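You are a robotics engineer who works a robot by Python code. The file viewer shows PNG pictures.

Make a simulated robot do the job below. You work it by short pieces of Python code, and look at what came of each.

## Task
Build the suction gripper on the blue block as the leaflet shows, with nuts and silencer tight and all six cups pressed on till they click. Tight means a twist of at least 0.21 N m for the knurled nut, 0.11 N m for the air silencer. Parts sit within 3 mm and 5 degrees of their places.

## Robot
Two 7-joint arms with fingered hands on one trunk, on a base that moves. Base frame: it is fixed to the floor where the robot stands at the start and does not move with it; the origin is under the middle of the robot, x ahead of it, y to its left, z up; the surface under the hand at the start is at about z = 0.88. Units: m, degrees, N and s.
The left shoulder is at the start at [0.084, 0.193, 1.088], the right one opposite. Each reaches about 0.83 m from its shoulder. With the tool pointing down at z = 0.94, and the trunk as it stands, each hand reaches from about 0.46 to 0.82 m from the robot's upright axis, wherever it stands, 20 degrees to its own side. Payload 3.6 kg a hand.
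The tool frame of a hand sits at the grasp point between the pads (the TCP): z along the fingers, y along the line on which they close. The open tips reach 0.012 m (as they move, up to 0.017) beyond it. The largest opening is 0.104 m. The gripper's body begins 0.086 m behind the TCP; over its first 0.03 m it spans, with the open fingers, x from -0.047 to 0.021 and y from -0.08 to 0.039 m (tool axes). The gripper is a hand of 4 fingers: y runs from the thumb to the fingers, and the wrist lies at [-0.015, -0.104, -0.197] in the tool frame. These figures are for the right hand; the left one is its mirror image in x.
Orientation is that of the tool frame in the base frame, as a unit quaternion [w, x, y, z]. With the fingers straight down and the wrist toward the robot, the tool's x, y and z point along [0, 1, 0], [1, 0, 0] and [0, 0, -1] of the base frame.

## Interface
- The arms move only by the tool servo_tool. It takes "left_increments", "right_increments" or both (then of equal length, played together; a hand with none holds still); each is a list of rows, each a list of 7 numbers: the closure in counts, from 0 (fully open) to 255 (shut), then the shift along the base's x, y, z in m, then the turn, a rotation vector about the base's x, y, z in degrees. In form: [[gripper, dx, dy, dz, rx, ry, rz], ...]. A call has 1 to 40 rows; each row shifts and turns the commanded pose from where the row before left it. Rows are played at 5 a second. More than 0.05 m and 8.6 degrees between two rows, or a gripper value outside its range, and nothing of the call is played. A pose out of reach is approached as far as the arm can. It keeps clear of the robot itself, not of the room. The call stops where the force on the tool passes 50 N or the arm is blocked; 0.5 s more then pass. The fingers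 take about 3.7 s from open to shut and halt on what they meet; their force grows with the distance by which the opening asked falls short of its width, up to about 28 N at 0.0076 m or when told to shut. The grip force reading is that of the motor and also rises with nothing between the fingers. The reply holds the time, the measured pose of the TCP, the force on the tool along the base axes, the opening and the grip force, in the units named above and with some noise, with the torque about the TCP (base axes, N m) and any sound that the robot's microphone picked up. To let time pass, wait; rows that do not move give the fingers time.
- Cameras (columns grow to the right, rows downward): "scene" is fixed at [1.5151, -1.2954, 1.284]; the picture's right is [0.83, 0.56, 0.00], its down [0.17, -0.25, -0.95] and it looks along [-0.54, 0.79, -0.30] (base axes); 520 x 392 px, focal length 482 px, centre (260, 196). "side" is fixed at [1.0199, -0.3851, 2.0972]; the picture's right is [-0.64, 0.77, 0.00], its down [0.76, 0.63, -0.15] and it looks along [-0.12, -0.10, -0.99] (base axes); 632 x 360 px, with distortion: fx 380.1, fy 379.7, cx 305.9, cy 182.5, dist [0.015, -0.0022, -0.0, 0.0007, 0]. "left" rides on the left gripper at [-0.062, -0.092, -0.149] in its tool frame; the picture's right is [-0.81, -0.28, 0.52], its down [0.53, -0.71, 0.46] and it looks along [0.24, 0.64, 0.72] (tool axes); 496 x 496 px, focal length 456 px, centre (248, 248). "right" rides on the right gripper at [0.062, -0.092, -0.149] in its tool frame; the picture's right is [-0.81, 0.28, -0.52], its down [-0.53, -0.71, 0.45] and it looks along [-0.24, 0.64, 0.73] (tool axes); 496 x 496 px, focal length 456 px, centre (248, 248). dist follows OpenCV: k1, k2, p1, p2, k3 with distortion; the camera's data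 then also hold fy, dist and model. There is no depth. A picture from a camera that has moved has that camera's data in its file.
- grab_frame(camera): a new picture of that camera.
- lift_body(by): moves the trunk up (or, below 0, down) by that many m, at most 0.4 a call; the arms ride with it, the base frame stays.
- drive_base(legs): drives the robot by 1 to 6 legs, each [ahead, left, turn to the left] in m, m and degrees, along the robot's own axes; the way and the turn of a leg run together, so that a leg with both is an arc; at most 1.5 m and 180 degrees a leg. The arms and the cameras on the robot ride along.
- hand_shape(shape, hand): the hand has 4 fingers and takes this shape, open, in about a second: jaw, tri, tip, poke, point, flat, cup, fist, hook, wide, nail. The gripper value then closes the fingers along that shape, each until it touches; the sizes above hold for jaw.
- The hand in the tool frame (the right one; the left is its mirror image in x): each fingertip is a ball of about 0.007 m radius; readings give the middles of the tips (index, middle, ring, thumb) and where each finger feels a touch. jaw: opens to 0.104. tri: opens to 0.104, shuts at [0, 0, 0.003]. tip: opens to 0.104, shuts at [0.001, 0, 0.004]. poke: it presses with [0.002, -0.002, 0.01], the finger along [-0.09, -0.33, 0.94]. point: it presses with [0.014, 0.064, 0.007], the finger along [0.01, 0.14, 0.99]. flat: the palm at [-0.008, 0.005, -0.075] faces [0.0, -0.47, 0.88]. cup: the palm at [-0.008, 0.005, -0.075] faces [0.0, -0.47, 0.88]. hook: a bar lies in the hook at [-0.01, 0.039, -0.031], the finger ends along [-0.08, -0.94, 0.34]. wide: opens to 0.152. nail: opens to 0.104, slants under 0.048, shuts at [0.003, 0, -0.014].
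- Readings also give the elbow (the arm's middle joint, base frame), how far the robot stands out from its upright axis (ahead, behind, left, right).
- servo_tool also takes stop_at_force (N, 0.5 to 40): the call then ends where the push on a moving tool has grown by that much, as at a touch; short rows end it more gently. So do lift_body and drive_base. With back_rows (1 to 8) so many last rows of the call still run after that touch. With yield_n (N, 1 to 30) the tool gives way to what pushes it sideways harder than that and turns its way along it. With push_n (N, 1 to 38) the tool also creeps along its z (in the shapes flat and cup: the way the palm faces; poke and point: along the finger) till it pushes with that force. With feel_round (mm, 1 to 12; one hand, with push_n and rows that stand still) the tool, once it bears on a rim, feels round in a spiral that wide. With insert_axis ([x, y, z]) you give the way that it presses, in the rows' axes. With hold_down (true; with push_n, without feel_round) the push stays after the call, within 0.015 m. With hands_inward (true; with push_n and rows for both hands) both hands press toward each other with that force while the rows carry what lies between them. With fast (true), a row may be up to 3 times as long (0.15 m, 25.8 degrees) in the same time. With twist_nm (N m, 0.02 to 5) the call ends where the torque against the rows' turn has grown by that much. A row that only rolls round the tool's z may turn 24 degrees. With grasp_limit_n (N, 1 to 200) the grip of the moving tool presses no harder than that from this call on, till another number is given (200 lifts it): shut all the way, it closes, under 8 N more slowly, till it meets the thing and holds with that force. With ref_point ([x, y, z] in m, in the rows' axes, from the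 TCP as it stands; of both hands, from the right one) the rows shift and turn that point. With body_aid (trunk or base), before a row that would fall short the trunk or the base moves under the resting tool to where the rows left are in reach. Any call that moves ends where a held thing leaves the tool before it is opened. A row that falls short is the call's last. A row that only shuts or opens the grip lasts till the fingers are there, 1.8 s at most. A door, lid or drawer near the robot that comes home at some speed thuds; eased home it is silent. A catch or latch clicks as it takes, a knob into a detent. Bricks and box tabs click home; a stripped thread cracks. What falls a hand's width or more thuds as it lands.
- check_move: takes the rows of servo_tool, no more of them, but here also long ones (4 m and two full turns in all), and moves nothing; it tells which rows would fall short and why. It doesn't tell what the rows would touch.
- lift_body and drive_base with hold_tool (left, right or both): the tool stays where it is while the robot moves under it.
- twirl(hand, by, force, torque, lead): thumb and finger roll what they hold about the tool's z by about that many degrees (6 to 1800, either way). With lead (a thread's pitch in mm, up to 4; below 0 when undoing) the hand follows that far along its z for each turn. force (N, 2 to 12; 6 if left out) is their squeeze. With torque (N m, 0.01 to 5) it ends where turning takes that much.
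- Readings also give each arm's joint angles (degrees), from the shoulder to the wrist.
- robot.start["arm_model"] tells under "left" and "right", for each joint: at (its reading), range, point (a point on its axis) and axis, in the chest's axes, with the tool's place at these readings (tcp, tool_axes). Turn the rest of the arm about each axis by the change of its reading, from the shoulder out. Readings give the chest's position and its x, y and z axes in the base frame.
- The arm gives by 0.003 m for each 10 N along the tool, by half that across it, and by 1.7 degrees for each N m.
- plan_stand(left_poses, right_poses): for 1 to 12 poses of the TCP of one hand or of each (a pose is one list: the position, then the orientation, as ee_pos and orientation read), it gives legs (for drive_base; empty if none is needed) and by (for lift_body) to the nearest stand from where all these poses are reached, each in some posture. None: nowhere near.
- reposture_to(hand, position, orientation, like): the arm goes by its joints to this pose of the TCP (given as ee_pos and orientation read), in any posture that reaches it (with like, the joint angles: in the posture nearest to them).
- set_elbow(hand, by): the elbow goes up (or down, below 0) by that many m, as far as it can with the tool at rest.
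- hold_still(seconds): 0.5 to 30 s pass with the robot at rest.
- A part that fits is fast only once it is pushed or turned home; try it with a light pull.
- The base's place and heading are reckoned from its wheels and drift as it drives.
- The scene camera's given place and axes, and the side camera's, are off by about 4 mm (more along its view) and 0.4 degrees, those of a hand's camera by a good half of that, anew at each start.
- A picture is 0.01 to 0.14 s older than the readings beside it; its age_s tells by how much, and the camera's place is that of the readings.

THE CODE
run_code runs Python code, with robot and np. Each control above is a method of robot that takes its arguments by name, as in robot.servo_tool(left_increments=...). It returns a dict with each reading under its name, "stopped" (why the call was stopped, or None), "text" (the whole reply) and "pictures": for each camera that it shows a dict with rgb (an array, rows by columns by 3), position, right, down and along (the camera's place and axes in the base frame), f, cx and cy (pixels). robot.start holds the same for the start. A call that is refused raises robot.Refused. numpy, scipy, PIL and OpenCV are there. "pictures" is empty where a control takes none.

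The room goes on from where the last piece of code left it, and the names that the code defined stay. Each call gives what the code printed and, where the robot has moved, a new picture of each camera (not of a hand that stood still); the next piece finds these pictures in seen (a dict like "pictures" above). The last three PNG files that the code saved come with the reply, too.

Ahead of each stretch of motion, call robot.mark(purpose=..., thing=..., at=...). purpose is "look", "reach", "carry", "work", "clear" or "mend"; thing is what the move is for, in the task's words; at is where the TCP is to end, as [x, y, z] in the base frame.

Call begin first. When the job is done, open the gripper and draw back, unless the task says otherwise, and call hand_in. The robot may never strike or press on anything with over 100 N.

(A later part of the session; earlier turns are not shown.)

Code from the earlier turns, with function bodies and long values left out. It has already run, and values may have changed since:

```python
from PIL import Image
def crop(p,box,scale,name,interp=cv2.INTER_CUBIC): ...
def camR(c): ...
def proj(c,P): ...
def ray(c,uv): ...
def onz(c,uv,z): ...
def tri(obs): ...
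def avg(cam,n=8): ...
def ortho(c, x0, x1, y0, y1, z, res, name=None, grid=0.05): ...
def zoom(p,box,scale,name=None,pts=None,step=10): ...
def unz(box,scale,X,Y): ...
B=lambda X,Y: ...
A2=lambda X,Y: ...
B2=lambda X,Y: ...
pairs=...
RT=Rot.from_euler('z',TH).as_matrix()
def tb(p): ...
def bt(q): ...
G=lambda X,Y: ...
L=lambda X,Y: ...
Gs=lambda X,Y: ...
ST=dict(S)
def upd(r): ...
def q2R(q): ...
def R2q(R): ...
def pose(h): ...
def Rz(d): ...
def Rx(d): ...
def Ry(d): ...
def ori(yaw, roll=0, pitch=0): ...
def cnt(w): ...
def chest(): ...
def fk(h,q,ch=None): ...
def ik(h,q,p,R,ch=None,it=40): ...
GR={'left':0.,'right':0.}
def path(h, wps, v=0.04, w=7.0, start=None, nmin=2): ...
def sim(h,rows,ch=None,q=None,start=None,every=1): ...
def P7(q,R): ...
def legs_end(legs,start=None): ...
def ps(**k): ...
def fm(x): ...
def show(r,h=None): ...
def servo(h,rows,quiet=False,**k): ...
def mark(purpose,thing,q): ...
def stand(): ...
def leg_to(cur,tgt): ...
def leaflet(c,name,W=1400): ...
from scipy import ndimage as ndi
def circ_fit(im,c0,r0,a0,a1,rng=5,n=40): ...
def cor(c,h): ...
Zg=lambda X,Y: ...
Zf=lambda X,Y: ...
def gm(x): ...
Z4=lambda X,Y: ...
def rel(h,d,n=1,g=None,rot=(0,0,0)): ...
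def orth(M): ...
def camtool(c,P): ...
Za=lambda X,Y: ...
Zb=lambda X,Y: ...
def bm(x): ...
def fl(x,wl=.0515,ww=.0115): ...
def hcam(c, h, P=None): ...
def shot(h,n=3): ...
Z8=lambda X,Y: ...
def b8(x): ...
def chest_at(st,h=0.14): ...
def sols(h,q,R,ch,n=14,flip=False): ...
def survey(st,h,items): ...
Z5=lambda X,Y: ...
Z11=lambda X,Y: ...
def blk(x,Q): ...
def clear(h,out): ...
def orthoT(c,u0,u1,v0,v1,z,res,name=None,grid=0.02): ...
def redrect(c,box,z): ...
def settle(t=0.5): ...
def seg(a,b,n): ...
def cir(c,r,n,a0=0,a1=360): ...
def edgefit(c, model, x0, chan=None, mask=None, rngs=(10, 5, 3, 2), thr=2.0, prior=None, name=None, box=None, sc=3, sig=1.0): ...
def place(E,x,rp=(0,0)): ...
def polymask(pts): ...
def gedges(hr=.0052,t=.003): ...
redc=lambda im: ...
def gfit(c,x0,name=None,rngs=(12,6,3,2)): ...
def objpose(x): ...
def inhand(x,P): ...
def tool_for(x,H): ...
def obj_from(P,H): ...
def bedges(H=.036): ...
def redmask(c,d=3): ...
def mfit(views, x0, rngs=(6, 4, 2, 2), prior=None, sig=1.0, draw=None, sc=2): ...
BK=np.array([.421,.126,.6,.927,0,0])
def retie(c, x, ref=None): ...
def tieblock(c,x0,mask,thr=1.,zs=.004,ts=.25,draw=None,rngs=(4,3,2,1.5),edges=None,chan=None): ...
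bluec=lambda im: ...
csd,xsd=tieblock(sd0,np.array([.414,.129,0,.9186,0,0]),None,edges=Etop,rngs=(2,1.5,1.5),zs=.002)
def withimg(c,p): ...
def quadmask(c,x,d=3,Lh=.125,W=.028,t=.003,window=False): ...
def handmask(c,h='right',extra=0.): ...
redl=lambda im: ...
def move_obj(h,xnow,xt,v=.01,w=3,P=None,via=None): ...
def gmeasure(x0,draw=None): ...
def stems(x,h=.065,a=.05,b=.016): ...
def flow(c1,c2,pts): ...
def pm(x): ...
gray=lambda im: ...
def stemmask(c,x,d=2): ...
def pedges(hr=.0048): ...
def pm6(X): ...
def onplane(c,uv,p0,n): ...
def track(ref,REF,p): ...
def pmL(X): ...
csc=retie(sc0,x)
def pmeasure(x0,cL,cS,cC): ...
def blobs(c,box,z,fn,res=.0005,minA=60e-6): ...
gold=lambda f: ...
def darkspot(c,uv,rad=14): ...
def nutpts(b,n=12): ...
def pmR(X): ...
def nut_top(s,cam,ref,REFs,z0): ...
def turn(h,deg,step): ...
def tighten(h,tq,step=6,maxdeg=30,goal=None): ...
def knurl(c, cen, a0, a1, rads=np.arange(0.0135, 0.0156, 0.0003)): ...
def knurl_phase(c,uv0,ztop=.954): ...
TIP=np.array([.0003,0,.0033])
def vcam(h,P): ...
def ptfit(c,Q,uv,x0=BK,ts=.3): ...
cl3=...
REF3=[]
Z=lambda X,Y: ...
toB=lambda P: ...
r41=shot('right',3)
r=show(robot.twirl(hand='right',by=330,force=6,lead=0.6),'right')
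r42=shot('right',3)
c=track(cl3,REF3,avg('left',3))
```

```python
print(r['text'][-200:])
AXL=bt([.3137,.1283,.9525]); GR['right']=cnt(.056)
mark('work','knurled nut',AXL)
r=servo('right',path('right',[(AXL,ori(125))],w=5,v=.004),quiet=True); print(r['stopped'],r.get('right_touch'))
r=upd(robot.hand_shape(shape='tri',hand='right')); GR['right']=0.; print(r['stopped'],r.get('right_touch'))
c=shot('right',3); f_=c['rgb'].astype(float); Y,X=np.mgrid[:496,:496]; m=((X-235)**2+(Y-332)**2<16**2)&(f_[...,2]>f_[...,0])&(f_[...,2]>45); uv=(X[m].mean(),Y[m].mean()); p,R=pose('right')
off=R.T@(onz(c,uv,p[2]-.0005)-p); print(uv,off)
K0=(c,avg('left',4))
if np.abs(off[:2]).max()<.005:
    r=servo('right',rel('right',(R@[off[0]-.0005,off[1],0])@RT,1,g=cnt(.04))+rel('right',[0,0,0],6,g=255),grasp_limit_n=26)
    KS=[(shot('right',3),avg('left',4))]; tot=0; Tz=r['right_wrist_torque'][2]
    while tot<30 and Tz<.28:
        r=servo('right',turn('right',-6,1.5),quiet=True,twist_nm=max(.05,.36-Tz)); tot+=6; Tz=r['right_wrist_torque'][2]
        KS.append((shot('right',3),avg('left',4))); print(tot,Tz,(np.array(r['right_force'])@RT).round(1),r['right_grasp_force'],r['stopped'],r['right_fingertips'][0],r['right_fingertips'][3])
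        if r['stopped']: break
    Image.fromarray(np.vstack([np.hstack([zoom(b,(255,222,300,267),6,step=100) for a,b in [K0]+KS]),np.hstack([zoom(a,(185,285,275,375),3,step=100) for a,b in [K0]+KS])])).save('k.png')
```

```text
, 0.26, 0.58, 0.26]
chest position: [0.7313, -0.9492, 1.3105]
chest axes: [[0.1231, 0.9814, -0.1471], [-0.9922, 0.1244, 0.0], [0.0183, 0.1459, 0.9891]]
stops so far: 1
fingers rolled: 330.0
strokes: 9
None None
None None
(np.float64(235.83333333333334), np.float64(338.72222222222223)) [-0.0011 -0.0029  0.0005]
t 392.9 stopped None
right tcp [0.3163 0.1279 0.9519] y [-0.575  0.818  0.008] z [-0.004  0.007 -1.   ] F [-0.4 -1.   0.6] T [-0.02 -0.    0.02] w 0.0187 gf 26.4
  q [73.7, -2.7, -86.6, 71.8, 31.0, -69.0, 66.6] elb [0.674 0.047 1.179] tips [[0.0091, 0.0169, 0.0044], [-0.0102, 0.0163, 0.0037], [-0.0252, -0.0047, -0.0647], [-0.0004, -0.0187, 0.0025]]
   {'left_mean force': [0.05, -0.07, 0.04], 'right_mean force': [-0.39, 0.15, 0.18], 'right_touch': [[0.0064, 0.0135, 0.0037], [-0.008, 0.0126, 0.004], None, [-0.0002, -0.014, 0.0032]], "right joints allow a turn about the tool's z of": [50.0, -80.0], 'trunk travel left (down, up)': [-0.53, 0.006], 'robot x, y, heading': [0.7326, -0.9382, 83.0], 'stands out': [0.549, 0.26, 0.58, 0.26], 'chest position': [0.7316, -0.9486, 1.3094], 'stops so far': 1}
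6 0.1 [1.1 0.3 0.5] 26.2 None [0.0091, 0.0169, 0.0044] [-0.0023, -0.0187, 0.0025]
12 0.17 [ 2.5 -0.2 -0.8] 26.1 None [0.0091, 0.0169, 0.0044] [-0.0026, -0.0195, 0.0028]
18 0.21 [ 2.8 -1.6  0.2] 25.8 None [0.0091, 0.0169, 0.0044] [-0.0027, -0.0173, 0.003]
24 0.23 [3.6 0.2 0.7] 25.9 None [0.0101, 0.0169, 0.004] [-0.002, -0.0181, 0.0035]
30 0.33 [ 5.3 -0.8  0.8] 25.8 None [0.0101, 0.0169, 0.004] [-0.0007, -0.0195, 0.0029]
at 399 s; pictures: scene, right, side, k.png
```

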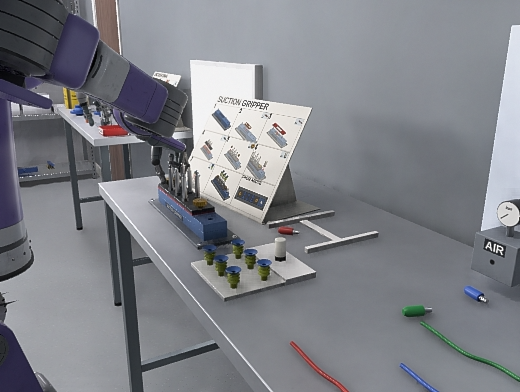

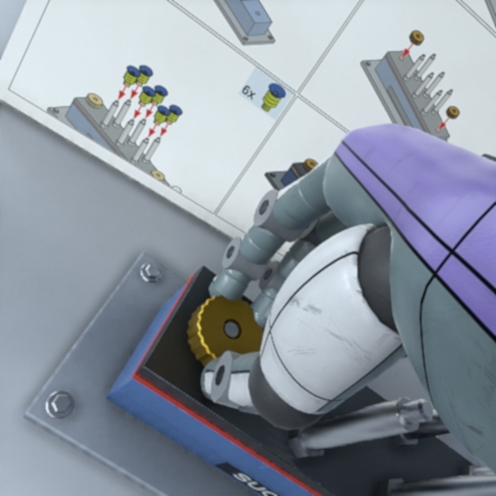

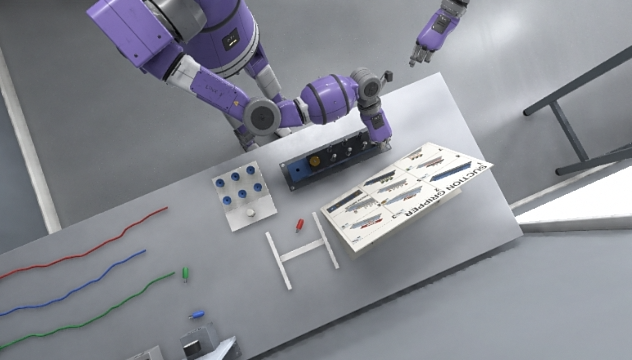

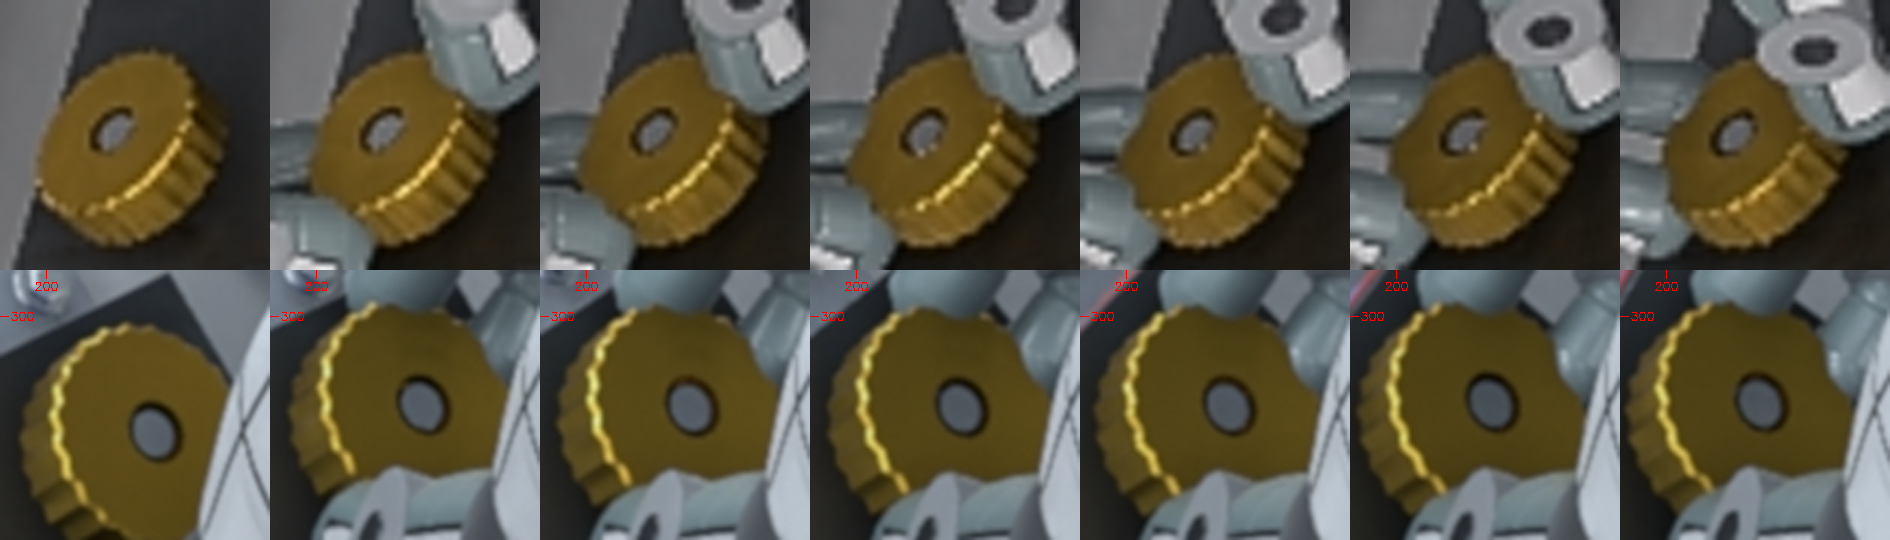

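```python
for i in range(3):
    r=settle(.5); print(r['right_wrist_torque'],(np.array(r['right_mean force'])@RT).round(1),r['right_touch'])
KS.append((shot('right',3),avg('left',4)))
r=servo('right',rel('right',[0,0,0],2,g=cnt(.046)),quiet=True)
KS.append((shot('right',3),avg('left',4)))
def strip(b,s=-1,a0=215,a1=300):
    c=track(cl3,REF3,b); cen=blk(BK,[s*.105,0,.026])[0]; a=np.arange(a0,a1,.1); g=np.log(c['rgb'].astype(float)[...,:2].sum(2)+5); prof=0
    for dz in(-.003,-.005,-.007):
        uv=proj(c,cen+[0,0,dz]+.0147*np.stack([np.cos(np.radians(a)),np.sin(np.radians(a)),0*a],1)@RT.T); prof=prof+ndi.map_coordinates(g,[uv[:,1],uv[:,0]],order=3)
    pr=prof-ndi.gaussian_filter1d(prof,100); z=np.sum(pr*np.hanning(len(a))*np.exp(1j*np.radians(a)*20))
    return round(np.degrees(np.angle(z))/20%18,1),pr
import io,contextlib
with contextlib.redirect_stdout(io.StringIO()): res=[strip(b,a0=185,a1=265) for a,b in [K0]+KS]
print([a for a,_ in res])
Image.fromarray(np.clip(128+np.repeat(np.array([b for _,b in res]),40,0)*150,0,255).astype(np.uint8)).save('k.png')
```

```text
[-0.02, 0.02, 0.31] [ 5.  -0.4  0.3] [[0.0082, 0.0126, 0.0051], [-0.0065, 0.0106, 0.003], None, [0.0002, -0.0152, 0.0025]]
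[-0.01, 0.0, 0.35] [ 5.8 -0.6  0.2] [[0.006, 0.0138, 0.0049], [-0.0076, 0.0109, 0.0039], None, [0.0023, -0.0144, 0.003]]
[0.0, -0.07, 0.35] [ 8.3 -1.3 -0. ] [[0.0077, 0.0135, 0.0038], [-0.0058, 0.0109, 0.0033], None, [0.002, -0.0157, 0.0025]]
[np.float64(17.9), np.float64(17.4), np.float64(16.0), np.float64(15.3), np.float64(12.3), np.float64(8.8), np.float64(0.9), np.float64(13.8), np.float64(14.2)]
at 403 s; pictures: scene, right, side, k.png
```

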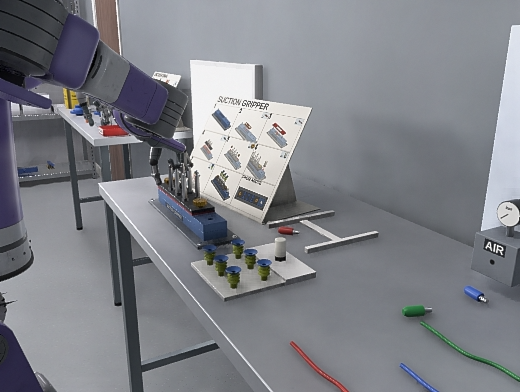

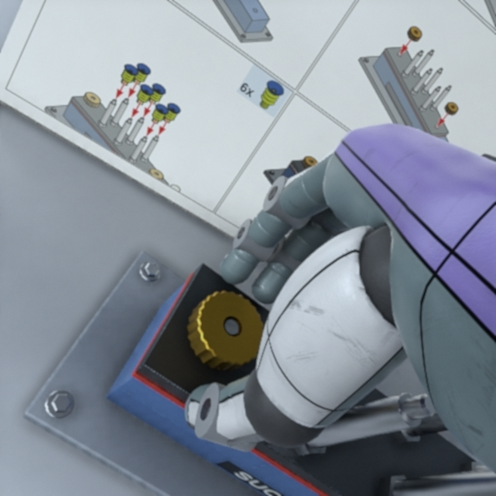

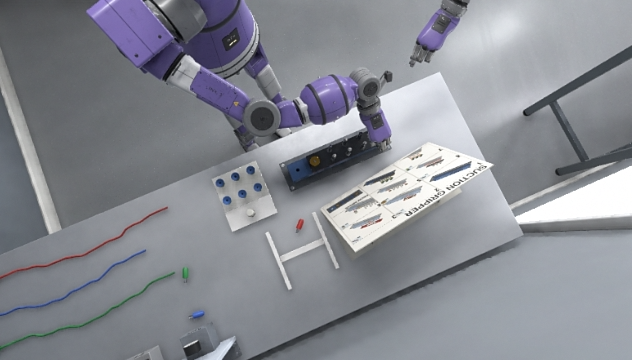

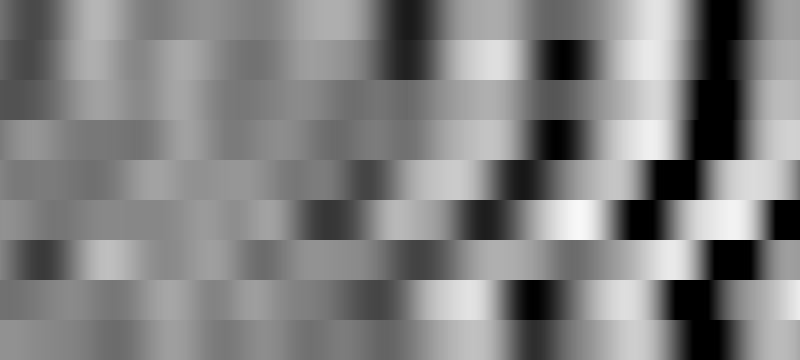

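```python
q,e=tri([(csc,A2(502,120)),(csd,B2(602,434))]); SI=q; print(tb(q),e)
CUP=[tri([(csc,pairs['cup%d'%i][0]),(csd,pairs['cup%d'%i][1])])[0] for i in range(1,7)]; print(np.array([tb(c) for c in CUP]))
p,R=pose('right'); Rs=ori(105)
mark('reach','air silencer',SI-[0,0,.006])
rows=path('right',[(p+RT@[-.002,0,.045],R),(p+RT@[.03,.004,.085],R),(bt([.55,.16,1.035]),Rs),(SI+RT@[-.02,0,.055],Rs),(SI+[0,0,.03],Rs)],v=.04)
tx=robot.check_move(right_increments=rows+rel('right',[0,0,-.04]))['text']; print(tx); sim('right',rows,every=6)
if tx.startswith('every'):
    r=servo('right',rows)
    upd(robot.hand_shape(shape='tip',hand='right')); GR['right']=0.
    r43=shot('right',4); l15=track(cl3,REF3,avg('left',5))
    zoom(r43,(40,270,300,496),5,'a.png',pts=proj(r43,cir(SI,.0105,12)[:,:3]),step=20)
```

```text
[0.7698 0.1955 0.9361] [0.0005286342352938321, 0.000528634235293811]
[[0.7213 0.0701 0.9252]
 [0.7728 0.0708 0.9252]
 [0.8244 0.0711 0.9254]
 [0.7207 0.1294 0.925 ]
 [0.7726 0.1302 0.9247]
 [0.8239 0.1309 0.9254]]
every row is in reach
right fingertips at the last pose, as now bent (base frame): [[1.064, -0.542, 0.924], [1.08, -0.546, 0.924], [1.089, -0.585, 0.983], [1.06, -0.604, 0.925]]
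0 tcp [0.317 0.127 0.966] elb [0.63  0.014 1.183] wr [0.341 0.024 1.163] [ 73. -13. -83.  62.  25. -88.  89.] 0.0
6 tcp [0.498 0.152 1.035] elb [0.821 0.084 1.192] wr [0.536 0.053 1.232] [ 74.  25. -77. 111.  33. -97.  83.] 0.0
12 tcp [0.738 0.195 0.997] elb [ 1.045 -0.007  1.24 ] wr [0.779 0.098 1.194] [ 63.  71. -74. 125.  37. -66.  69.] 0.0
14 tcp [0.77  0.196 0.966] elb [ 1.06  -0.025  1.244] wr [0.811 0.099 1.163] [ 59.  75. -76. 123.  33. -57.  69.] 0.0
t 406.8 stopped None
right tcp [0.7694 0.1966 0.9685] y [-0.257  0.966 -0.002] z [ 0.003 -0.001 -1.   ] F [0.5 0.  0.3] T [-0.03  0.05  0.  ] w 0.046 gf 0.1
  q [72.6, 75.0, -90.3, 123.1, 33.1, -56.2, 72.4] elb [ 1.058 -0.015  1.26 ] tips [[0.0098, 0.0301, 0.004], [-0.0081, 0.0289, 0.0043], [-0.0254, -0.0059, -0.0553], [-0.0006, -0.0312, 0.003]]
   {"right joints allow a turn about the tool's z of": [120.0, -30.0], 'trunk travel left (down, up)': [-0.53, 0.006], 'robot x, y, heading': [0.7326, -0.9382, 83.0], 'stands out': [0.468, 0.26, 0.58, 0.552], 'chest position': [0.7319, -0.9497, 1.3103], 'stops so far': 1}
  track [ 0.0002 -0.0002 -0.0001  0.0001 -0.0001  0.0001] 0.027
at 408 s; pictures: scene, right, side, a.png
```

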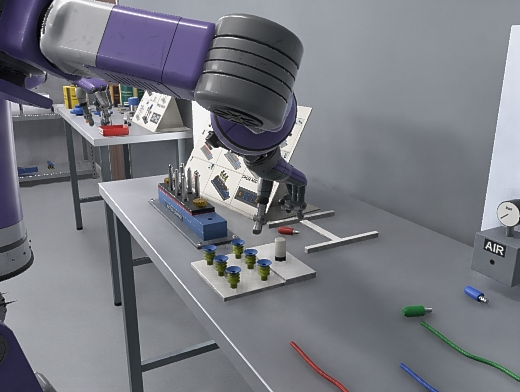

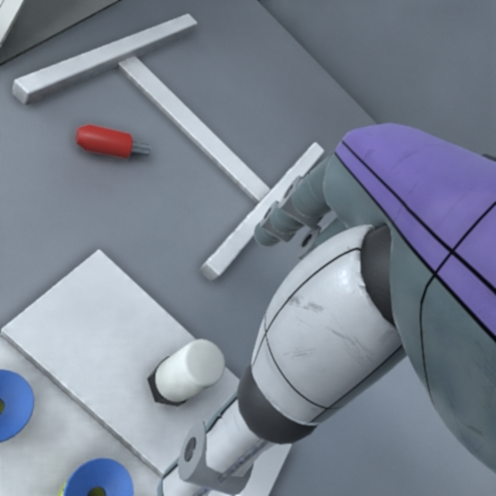

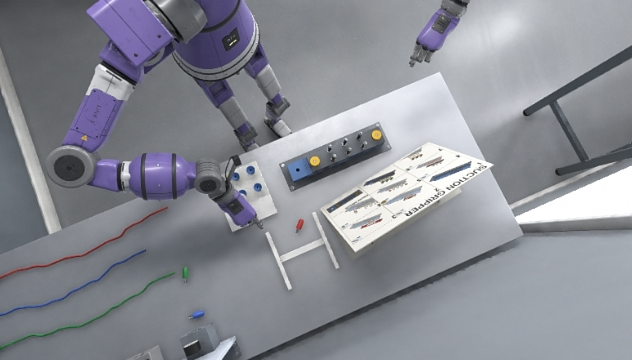

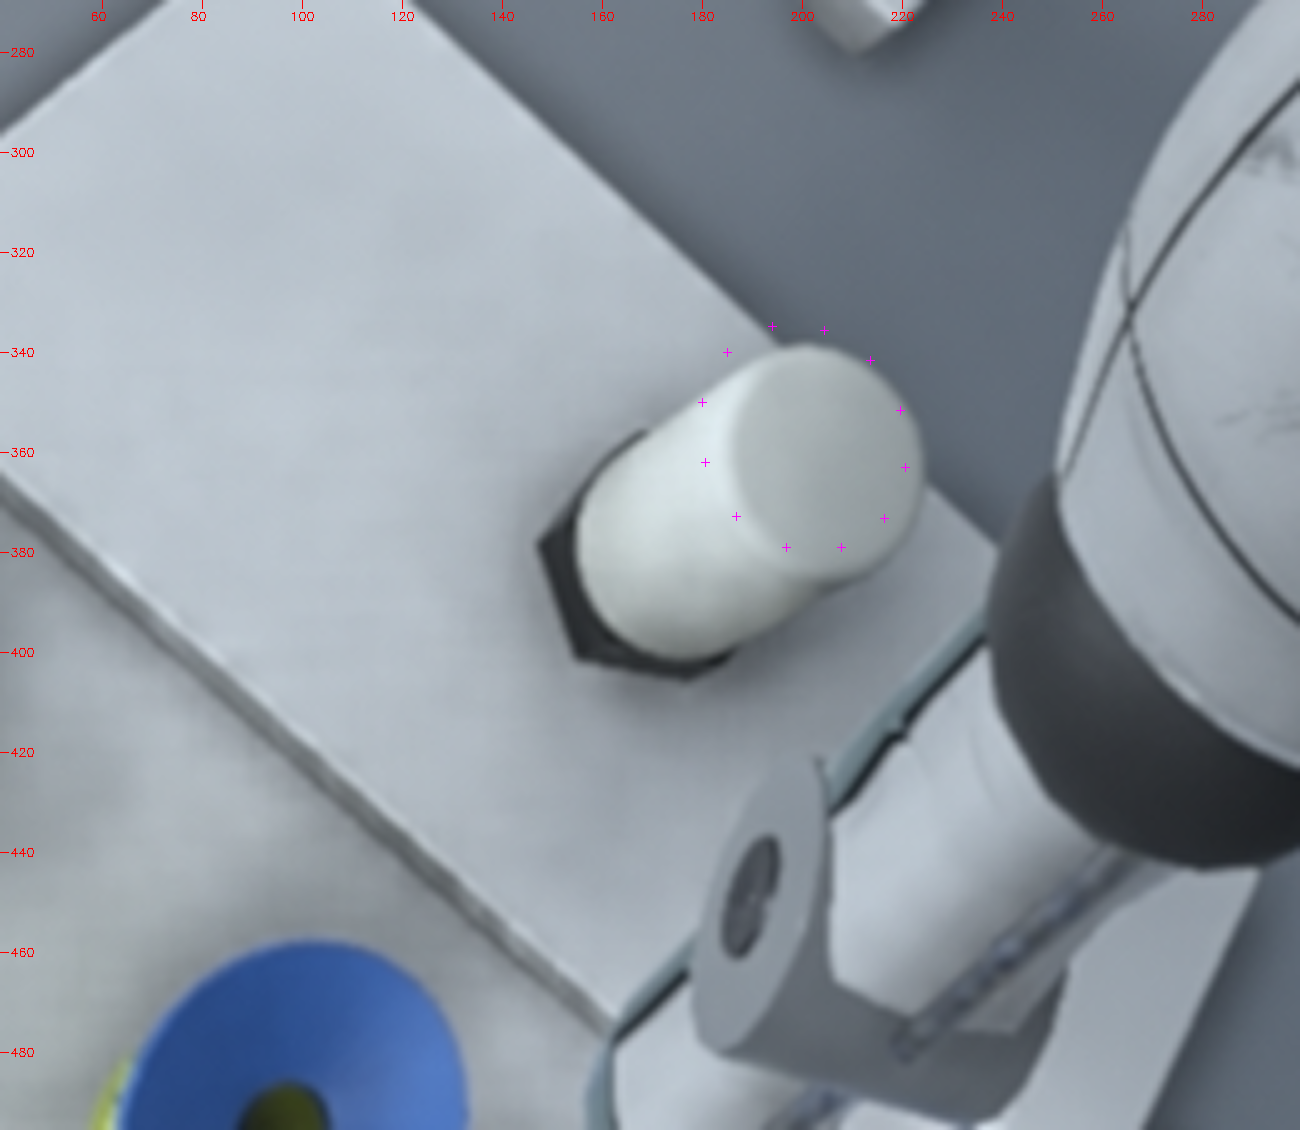

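```python
S1=onz(r43,(204,362.2),.9355); print(tb(S1))
pg=np.r_[S1[:2],.9255]-Rs@TIP
r=servo('right',path('right',[(pg+[0,0,.025],Rs,cnt(.042)),(pg,Rs,cnt(.035))],v=.01))
r44=shot('right',4)
zoom(r44,(150,260,300,430),6,'a.png',pts=proj(r44,np.vstack([cir(S1,.011,12)[:,:3],cir(S1-[0,0,.034],.011,12)[:,:3]])),step=20)
```

```text
[0.7727 0.195  0.9355]
t 410.8 stopped None
right tcp [0.7704 0.1946 0.9295] y [-0.259  0.966  0.002] z [-0.004  0.    -1.   ] F [-0.1 -0.9  0.2] T [-0.02  0.02 -0.04] w 0.0341 gf 0.0
  q [67.3, 73.0, -91.5, 119.3, 26.1, -52.0, 76.6] elb [ 1.054 -0.012  1.248] tips [[0.0013, 0.0241, 0.003], [-0.0083, -0.0036, -0.0475], [-0.0254, -0.0059, -0.0553], [-0.001, -0.0248, 0.004]]
   {"right joints allow a turn about the tool's z of": [120.0, -30.0], 'trunk travel left (down, up)': [-0.53, 0.006], 'robot x, y, heading': [0.7326, -0.9382, 83.0], 'stands out': [0.459, 0.26, 0.58, 0.549], 'chest position': [0.7319, -0.9499, 1.3103], 'stops so far': 1}
at 411 s; pictures: scene, right, side, a.png
```

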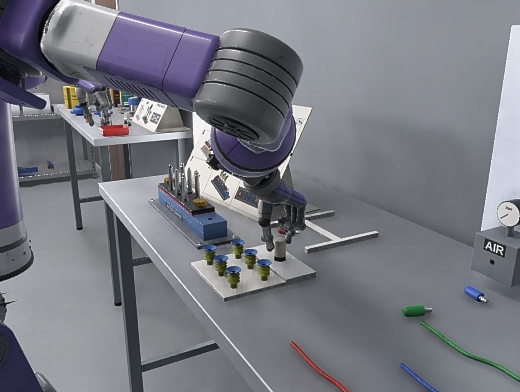

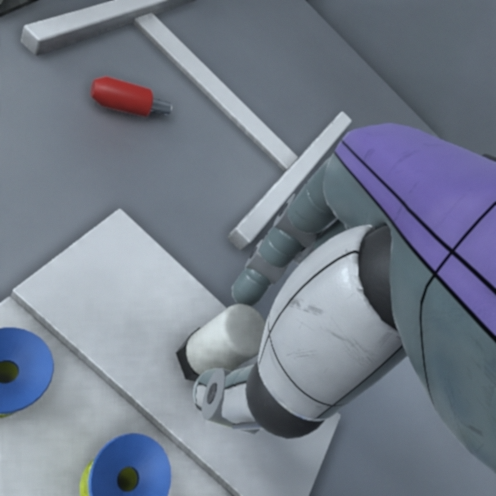

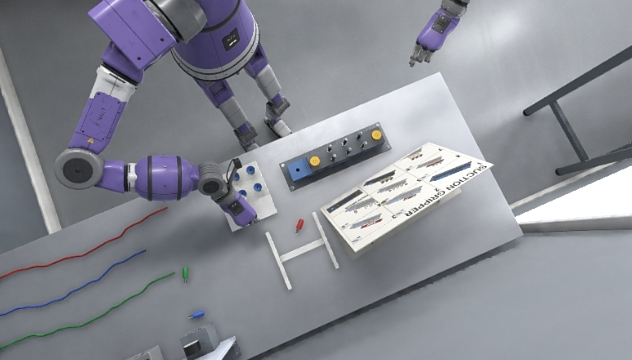

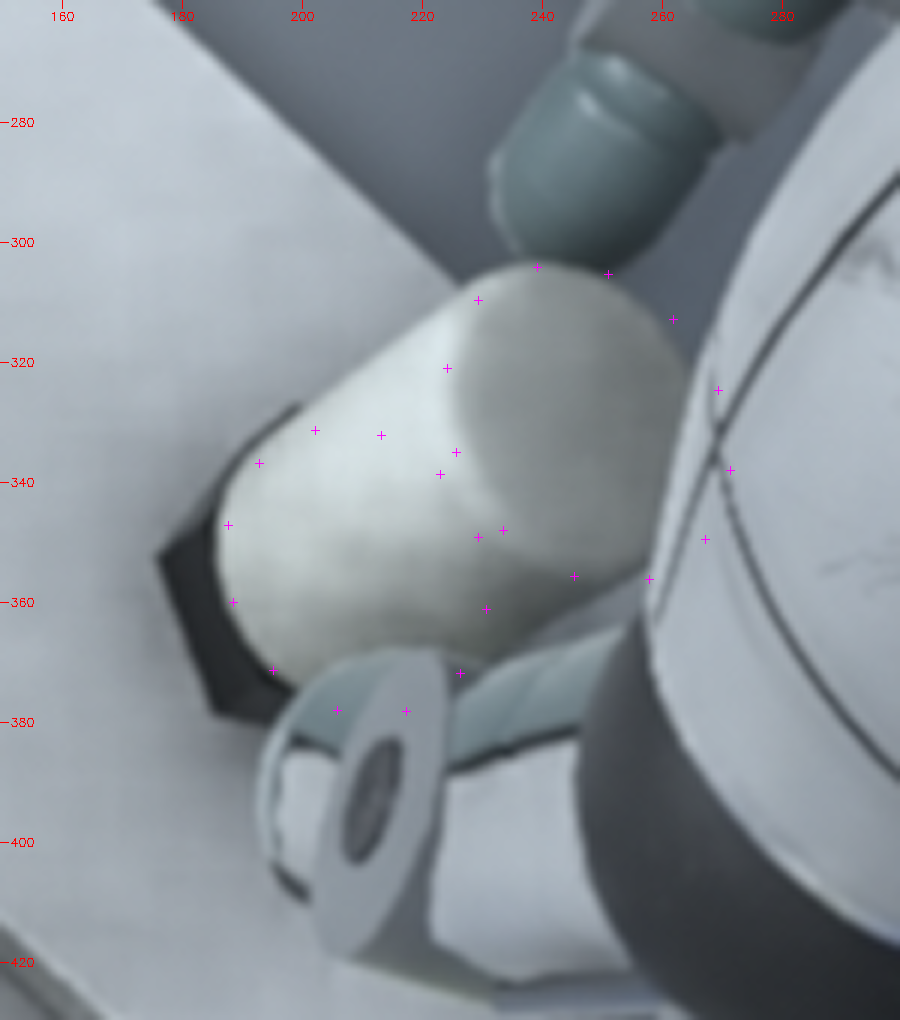

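```python
import inspect
print(pose('right'), GR)
cr=shot('right',3)
from PIL import Image
Image.fromarray(np.clip(cr['rgb'],0,255).astype(np.uint8)).resize((992,992),Image.BICUBIC).save('r.png')
```

```text
(array([ 1.0687, -0.5762,  0.9295]), array([[-0.9788,  0.2048, -0.0038],
       [ 0.2048,  0.9788,  0.0024],
       [ 0.0042,  0.0016, -1.    ]])) {'left': 142.21153846153845, 'right': 169.1826923076923}
at 411 s; pictures: r.png
```

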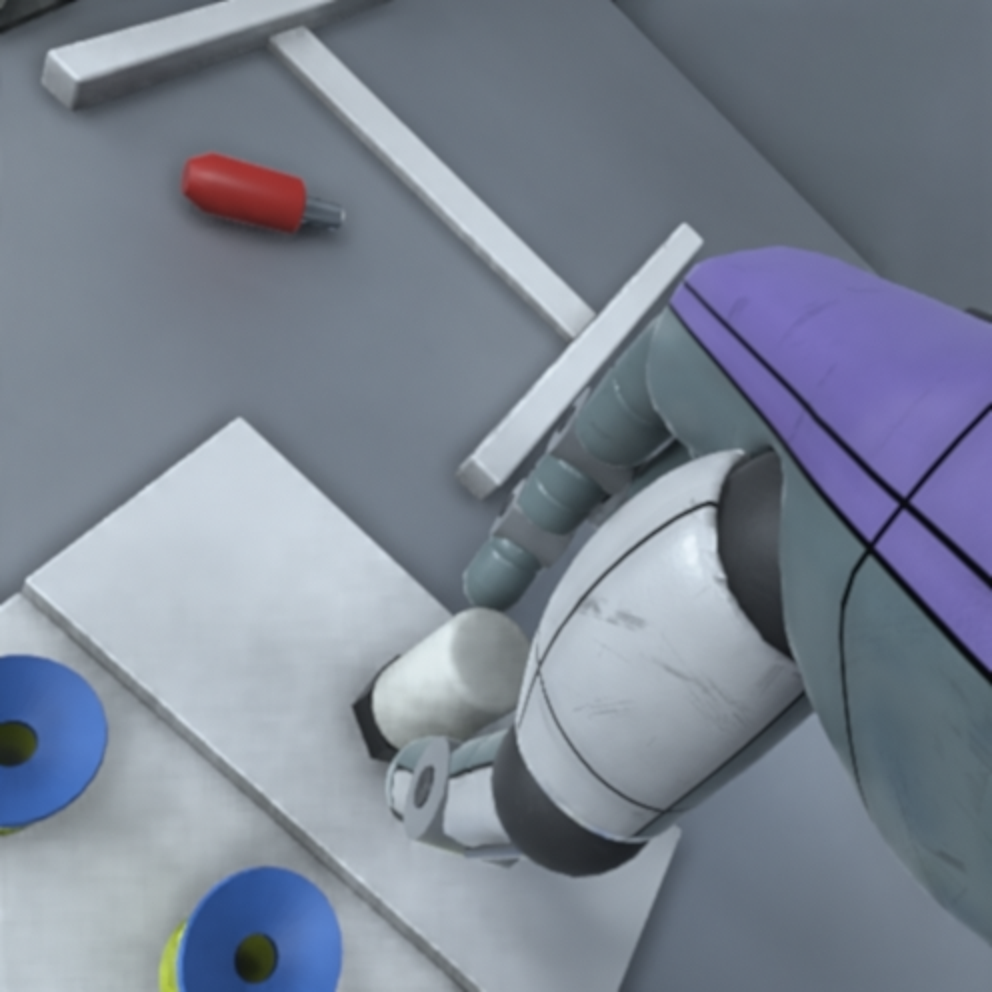

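```python
print(S1, tb(S1) if S1[0]>0.9 else None)
S1b = S1 if S1[0]>0.9 else bt(S1)
def ring(C,r,n=24,R=None):
    a=np.linspace(0,2*np.pi,n,endpoint=False)
    X=np.c_[r*np.cos(a),r*np.sin(a),0*a]
    return C+(X if R is None else X@R.T)
p,R=pose('right')
tips=np.array(ST['right_fingertips']); print(tips)
pts=np.r_[proj(cr,ring(S1b,.011)),proj(cr,ring(S1b-[0,0,.036],.011))]
zoom(cr,(150,250,300,400),6,'r.png',pts=pts)
cs=withimg(csc,avg('scene',8)); cd=withimg(csd,avg('side',8))
uv=proj(cs,S1b[None])[0]; print(uv)
zoom(cs,(uv[0]-50,uv[1]-40,uv[0]+50,uv[1]+50),9,'sc.png',pts=proj(cs,ring(S1b,.011,8)))
uv=proj(cd,S1b[None])[0]; print(uv)
zoom(cd,(uv[0]-70,uv[1]-80,uv[0]+120,uv[1]+50),6,'sd.png')
print([ (k,v) for k,v in ST.items() if 'touch' in k])
```

```text
[ 1.0709 -0.5769  0.9355] [0.7727 0.195  0.9355]
[[ 0.0013  0.0241  0.003 ]
 [-0.0083 -0.0036 -0.0475]
 [-0.0254 -0.0059 -0.0553]
 [-0.001  -0.0248  0.004 ]]
[280.222  239.4677]
[248.9677 212.2768]
[('left_touch', [[-0.0001, 0.0158, 0.0043], None, None, [-0.0003, -0.0163, 0.0032]]), ('right_touch', [[0.0077, 0.0135, 0.0038], [-0.0058, 0.0109, 0.0033], None, [0.002, -0.0157, 0.0025]])]
at 411 s; pictures: r.png, sc.png, sd.png
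```

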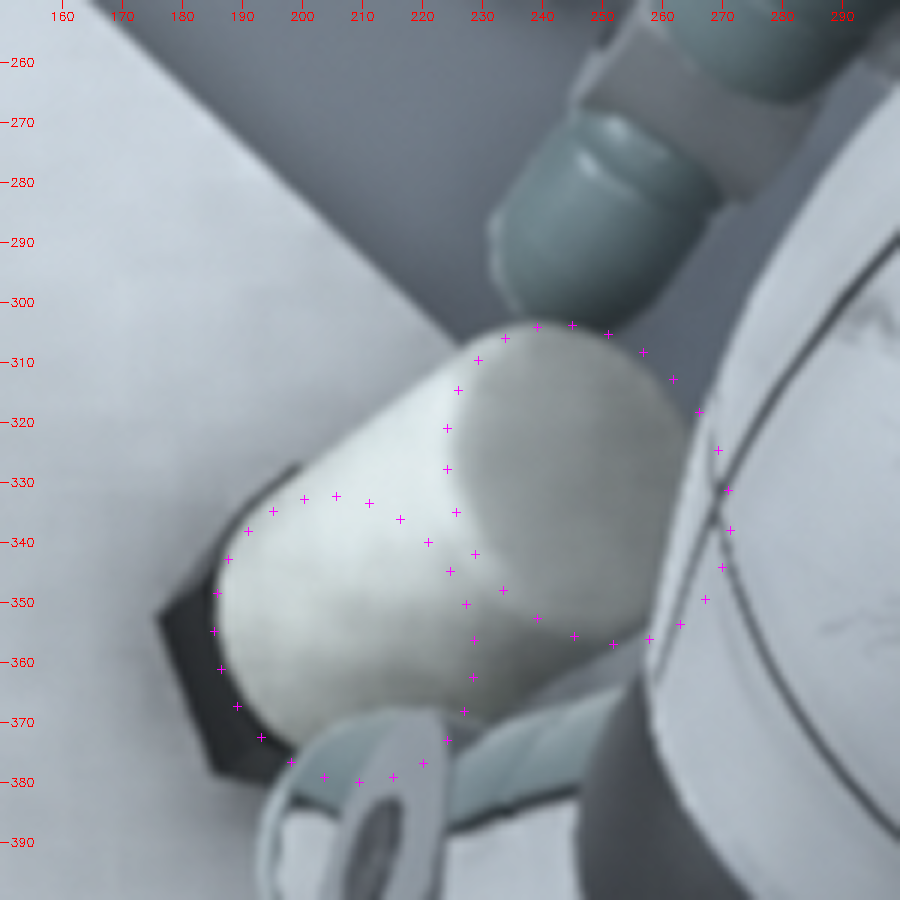

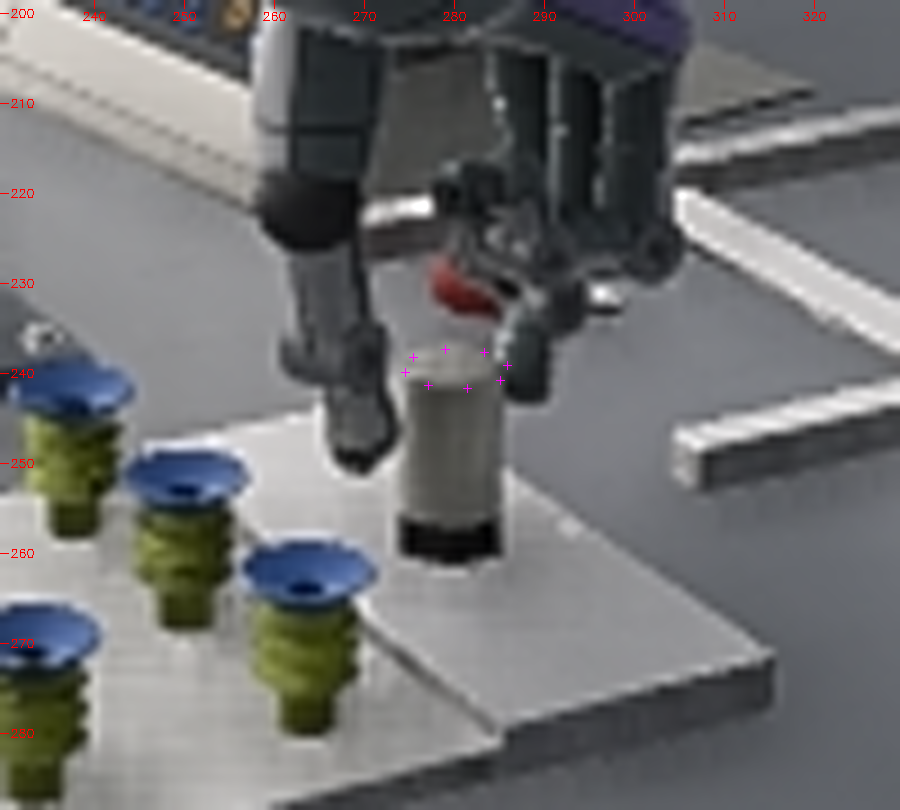

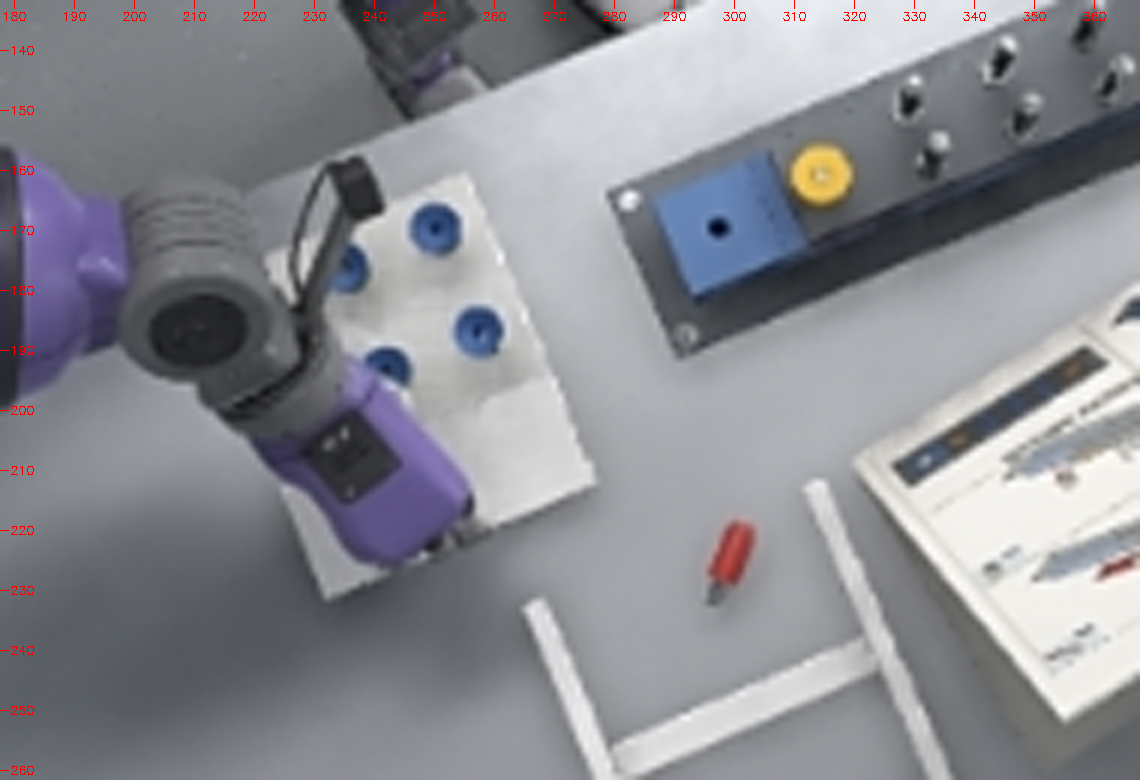

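```python
p,R=pose('right')
tgt=S1-R@np.array([.0003,-.0002,0]); d=(tgt-p)@RT; d[2]=0; print(d)
mark('reach','air silencer',[tgt[0],tgt[1],p[2]])
rows=rel('right',d,2,g=cnt(.029))+rel('right',[0,0,0],2,g=255)
r=servo('right',rows,grasp_limit_n=8)
print(r['right_touch'] if 'right_touch' in r else None)
```

```text
[0.0025 0.0006 0.    ]
t 413.0 stopped None
right tcp [0.7734 0.1955 0.929 ] y [-0.259  0.966  0.002] z [-0.004  0.    -1.   ] F [-0.5  1.6  0.2] T [0.01 0.02 0.02] w 0.0172 gf 8.0
  q [67.2, 73.4, -91.5, 119.1, 26.2, -51.5, 76.4] elb [ 1.054 -0.015  1.246] tips [[-0.0004, 0.0147, 0.004], [-0.0093, -0.0029, -0.0536], [-0.0252, -0.007, -0.0636], [-0.0004, -0.0158, 0.0035]]
   {'left_mean force': [0.0, 0.0, -0.08], 'right_mean force': [0.22, 0.21, 0.11], 'right_touch': [[0.0016, 0.0098, 0.0035], None, None, [0.0019, -0.0104, 0.0039]], "right joints allow a turn about the tool's z of": [120.0, -30.0], 'trunk travel left (down, up)': [-0.53, 0.006], 'robot x, y, heading': [0.7326, -0.9382, 83.0], 'stands out': [0.459, 0.26, 0.58, 0.55], 'chest position': [0.7319, -0.9497, 1.3103], 'stops so far': 1}
[[0.0016, 0.0098, 0.0035], None, None, [0.0019, -0.0104, 0.0039]]
at 413 s; pictures: scene, right, side
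```

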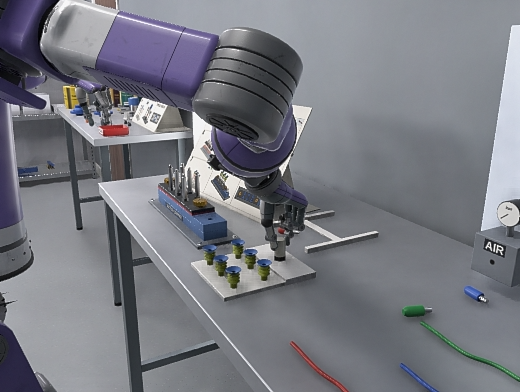

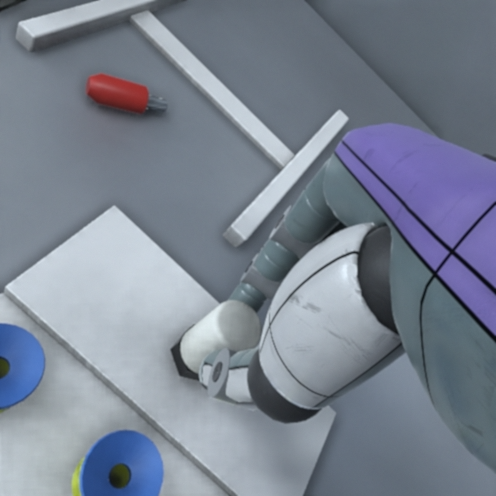

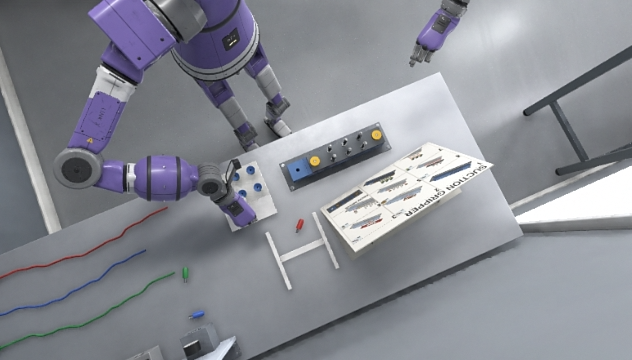

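```python
cr2=shot('right',4); p,R=pose('right')
tips=np.array(ST['right_fingertips']); T=p+tips[[0,3]]@R.T
pts=np.r_[proj(cr2,ring(S1b,.0105)),proj(cr2,ring(S1b-[0,0,.036],.0105)),proj(cr2,T)]
zoom(cr2,(150,250,300,400),6,'r.png',pts=pts)
cs=withimg(csc,avg('scene',8))
uv=proj(cs,S1b[None])[0]; print(uv)
zoom(cs,(uv[0]-50,uv[1]-40,uv[0]+50,uv[1]+50),9,'sc.png',pts=np.r_[proj(cs,ring(S1b,.011,8)),proj(cs,T)])
for i in range(4):
    r=robot.grab_frame(camera='right'); print(r.get('right_touch'),tb(r['right_ee_pos']) if 'right_ee_pos' in r else None, tb(r['pictures']['right']['position']))
print(tb(cr['position']),tb(cr2['position']))
```

```text
[280.222  239.4677]
None None [0.7396 0.0909 1.0772]
None None [0.7396 0.0909 1.0772]
None None [0.7396 0.0909 1.0772]
None None [0.7396 0.0909 1.0772]
[0.7381 0.0883 1.0819] [0.7411 0.0891 1.0814]
at 413 s; pictures: r.png, sc.png
```

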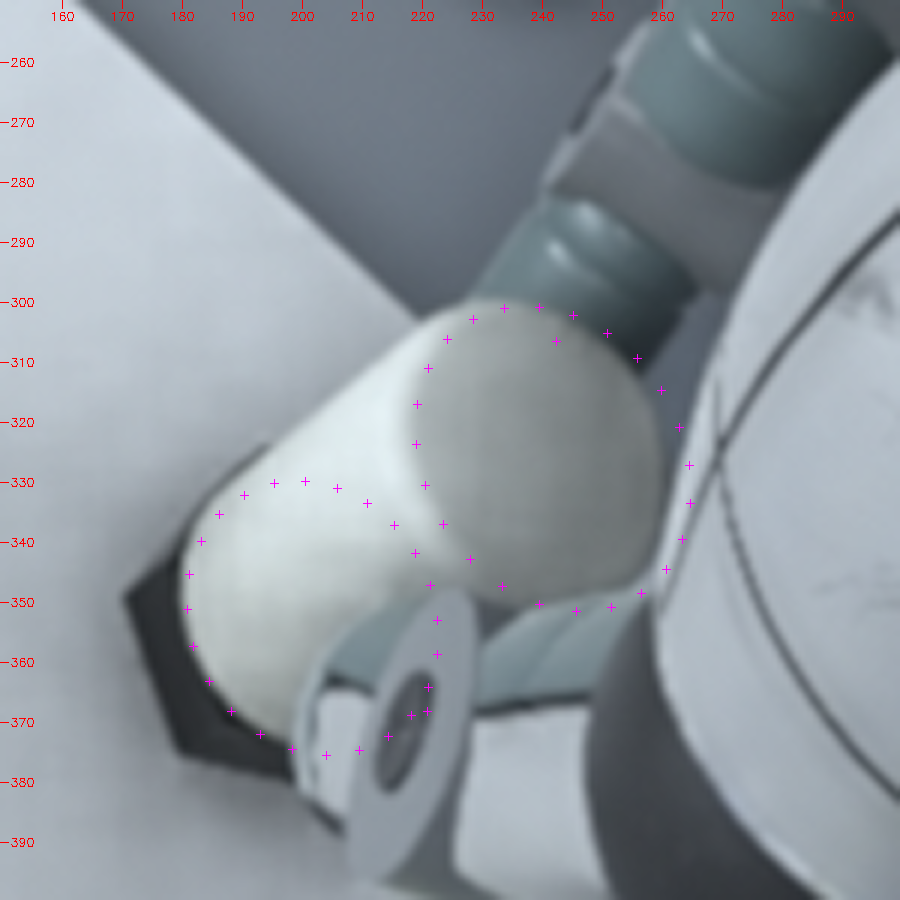

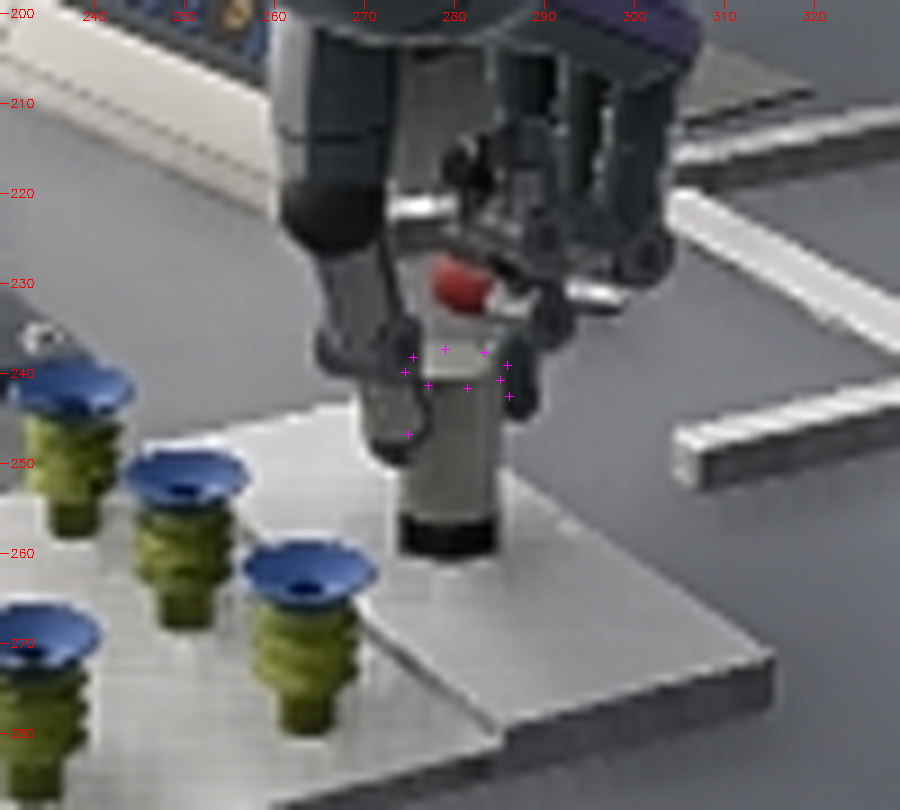

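```python
p,R=pose('right')
PORT=blk(BK,np.array([[.163,0,0]]))[0]; print(tb(PORT))
Rs2=ori(140)
off=R.T@(S1b+RT@np.array([-.0006,0,0])-p); print('top in tool',off)
def tcp_for(P,Rr,o): return P-Rr@o
hov=tcp_for(PORT+RT@np.array([0,.002,0])+[0,0,.0545+.008],Rs2,off); print(tb(hov))
rows=rel('right',[0,0,.004],1)+rel('right',[0,0,.016],2)
st=(p+[0,0,.02],R)
rows+=path('right',[(bt([.755,.193,.985]),ori(108)),(bt([.66,.16,.997]),ori(126)),(hov,Rs2)],v=.028,start=st)
o=sim('right',rows,every=3); print(clear('right',o))
print(robot.check_move(right_increments=rows)['text'])
```

```text
[0.584  0.1277 0.927 ]
top in tool [ 0.0014 -0.0002 -0.0065]
[0.5848 0.1309 0.983 ]
0 tcp [0.773 0.195 0.933] elb [ 1.054 -0.016  1.248] wr [0.816 0.098 1.13 ] [ 68.  74. -91. 120.  27. -52.  76.] 0.0001
3 tcp [0.77  0.195 0.96 ] elb [ 1.058 -0.018  1.258] wr [0.813 0.099 1.157] [ 71.  75. -90. 122.  32. -54.  72.] 0.0
6 tcp [0.718 0.182 0.993] elb [1.043 0.001 1.258] wr [0.777 0.095 1.19 ] [ 76.  71. -89. 126.  39. -57.  63.] 0.0
9 tcp [0.638 0.152 0.996] elb [0.999 0.037 1.243] wr [0.717 0.082 1.193] [ 77.  60. -89. 126.  40. -59.  57.] 0.0
12 tcp [0.585 0.131 0.983] elb [0.959 0.059 1.229] wr [0.674 0.075 1.18 ] [ 77.  52. -91. 123.  40. -57.  53.] 0.0001
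(np.float64(0.138), 10, 'knuck')
every row is in reach
right fingertips at the last pose, as now bent (base frame): [[0.869, -0.535, 0.978], [0.884, -0.548, 1.036], [0.9, -0.546, 1.045], [0.881, -0.564, 0.979]]
at 413 s; pictures: scene, side
```

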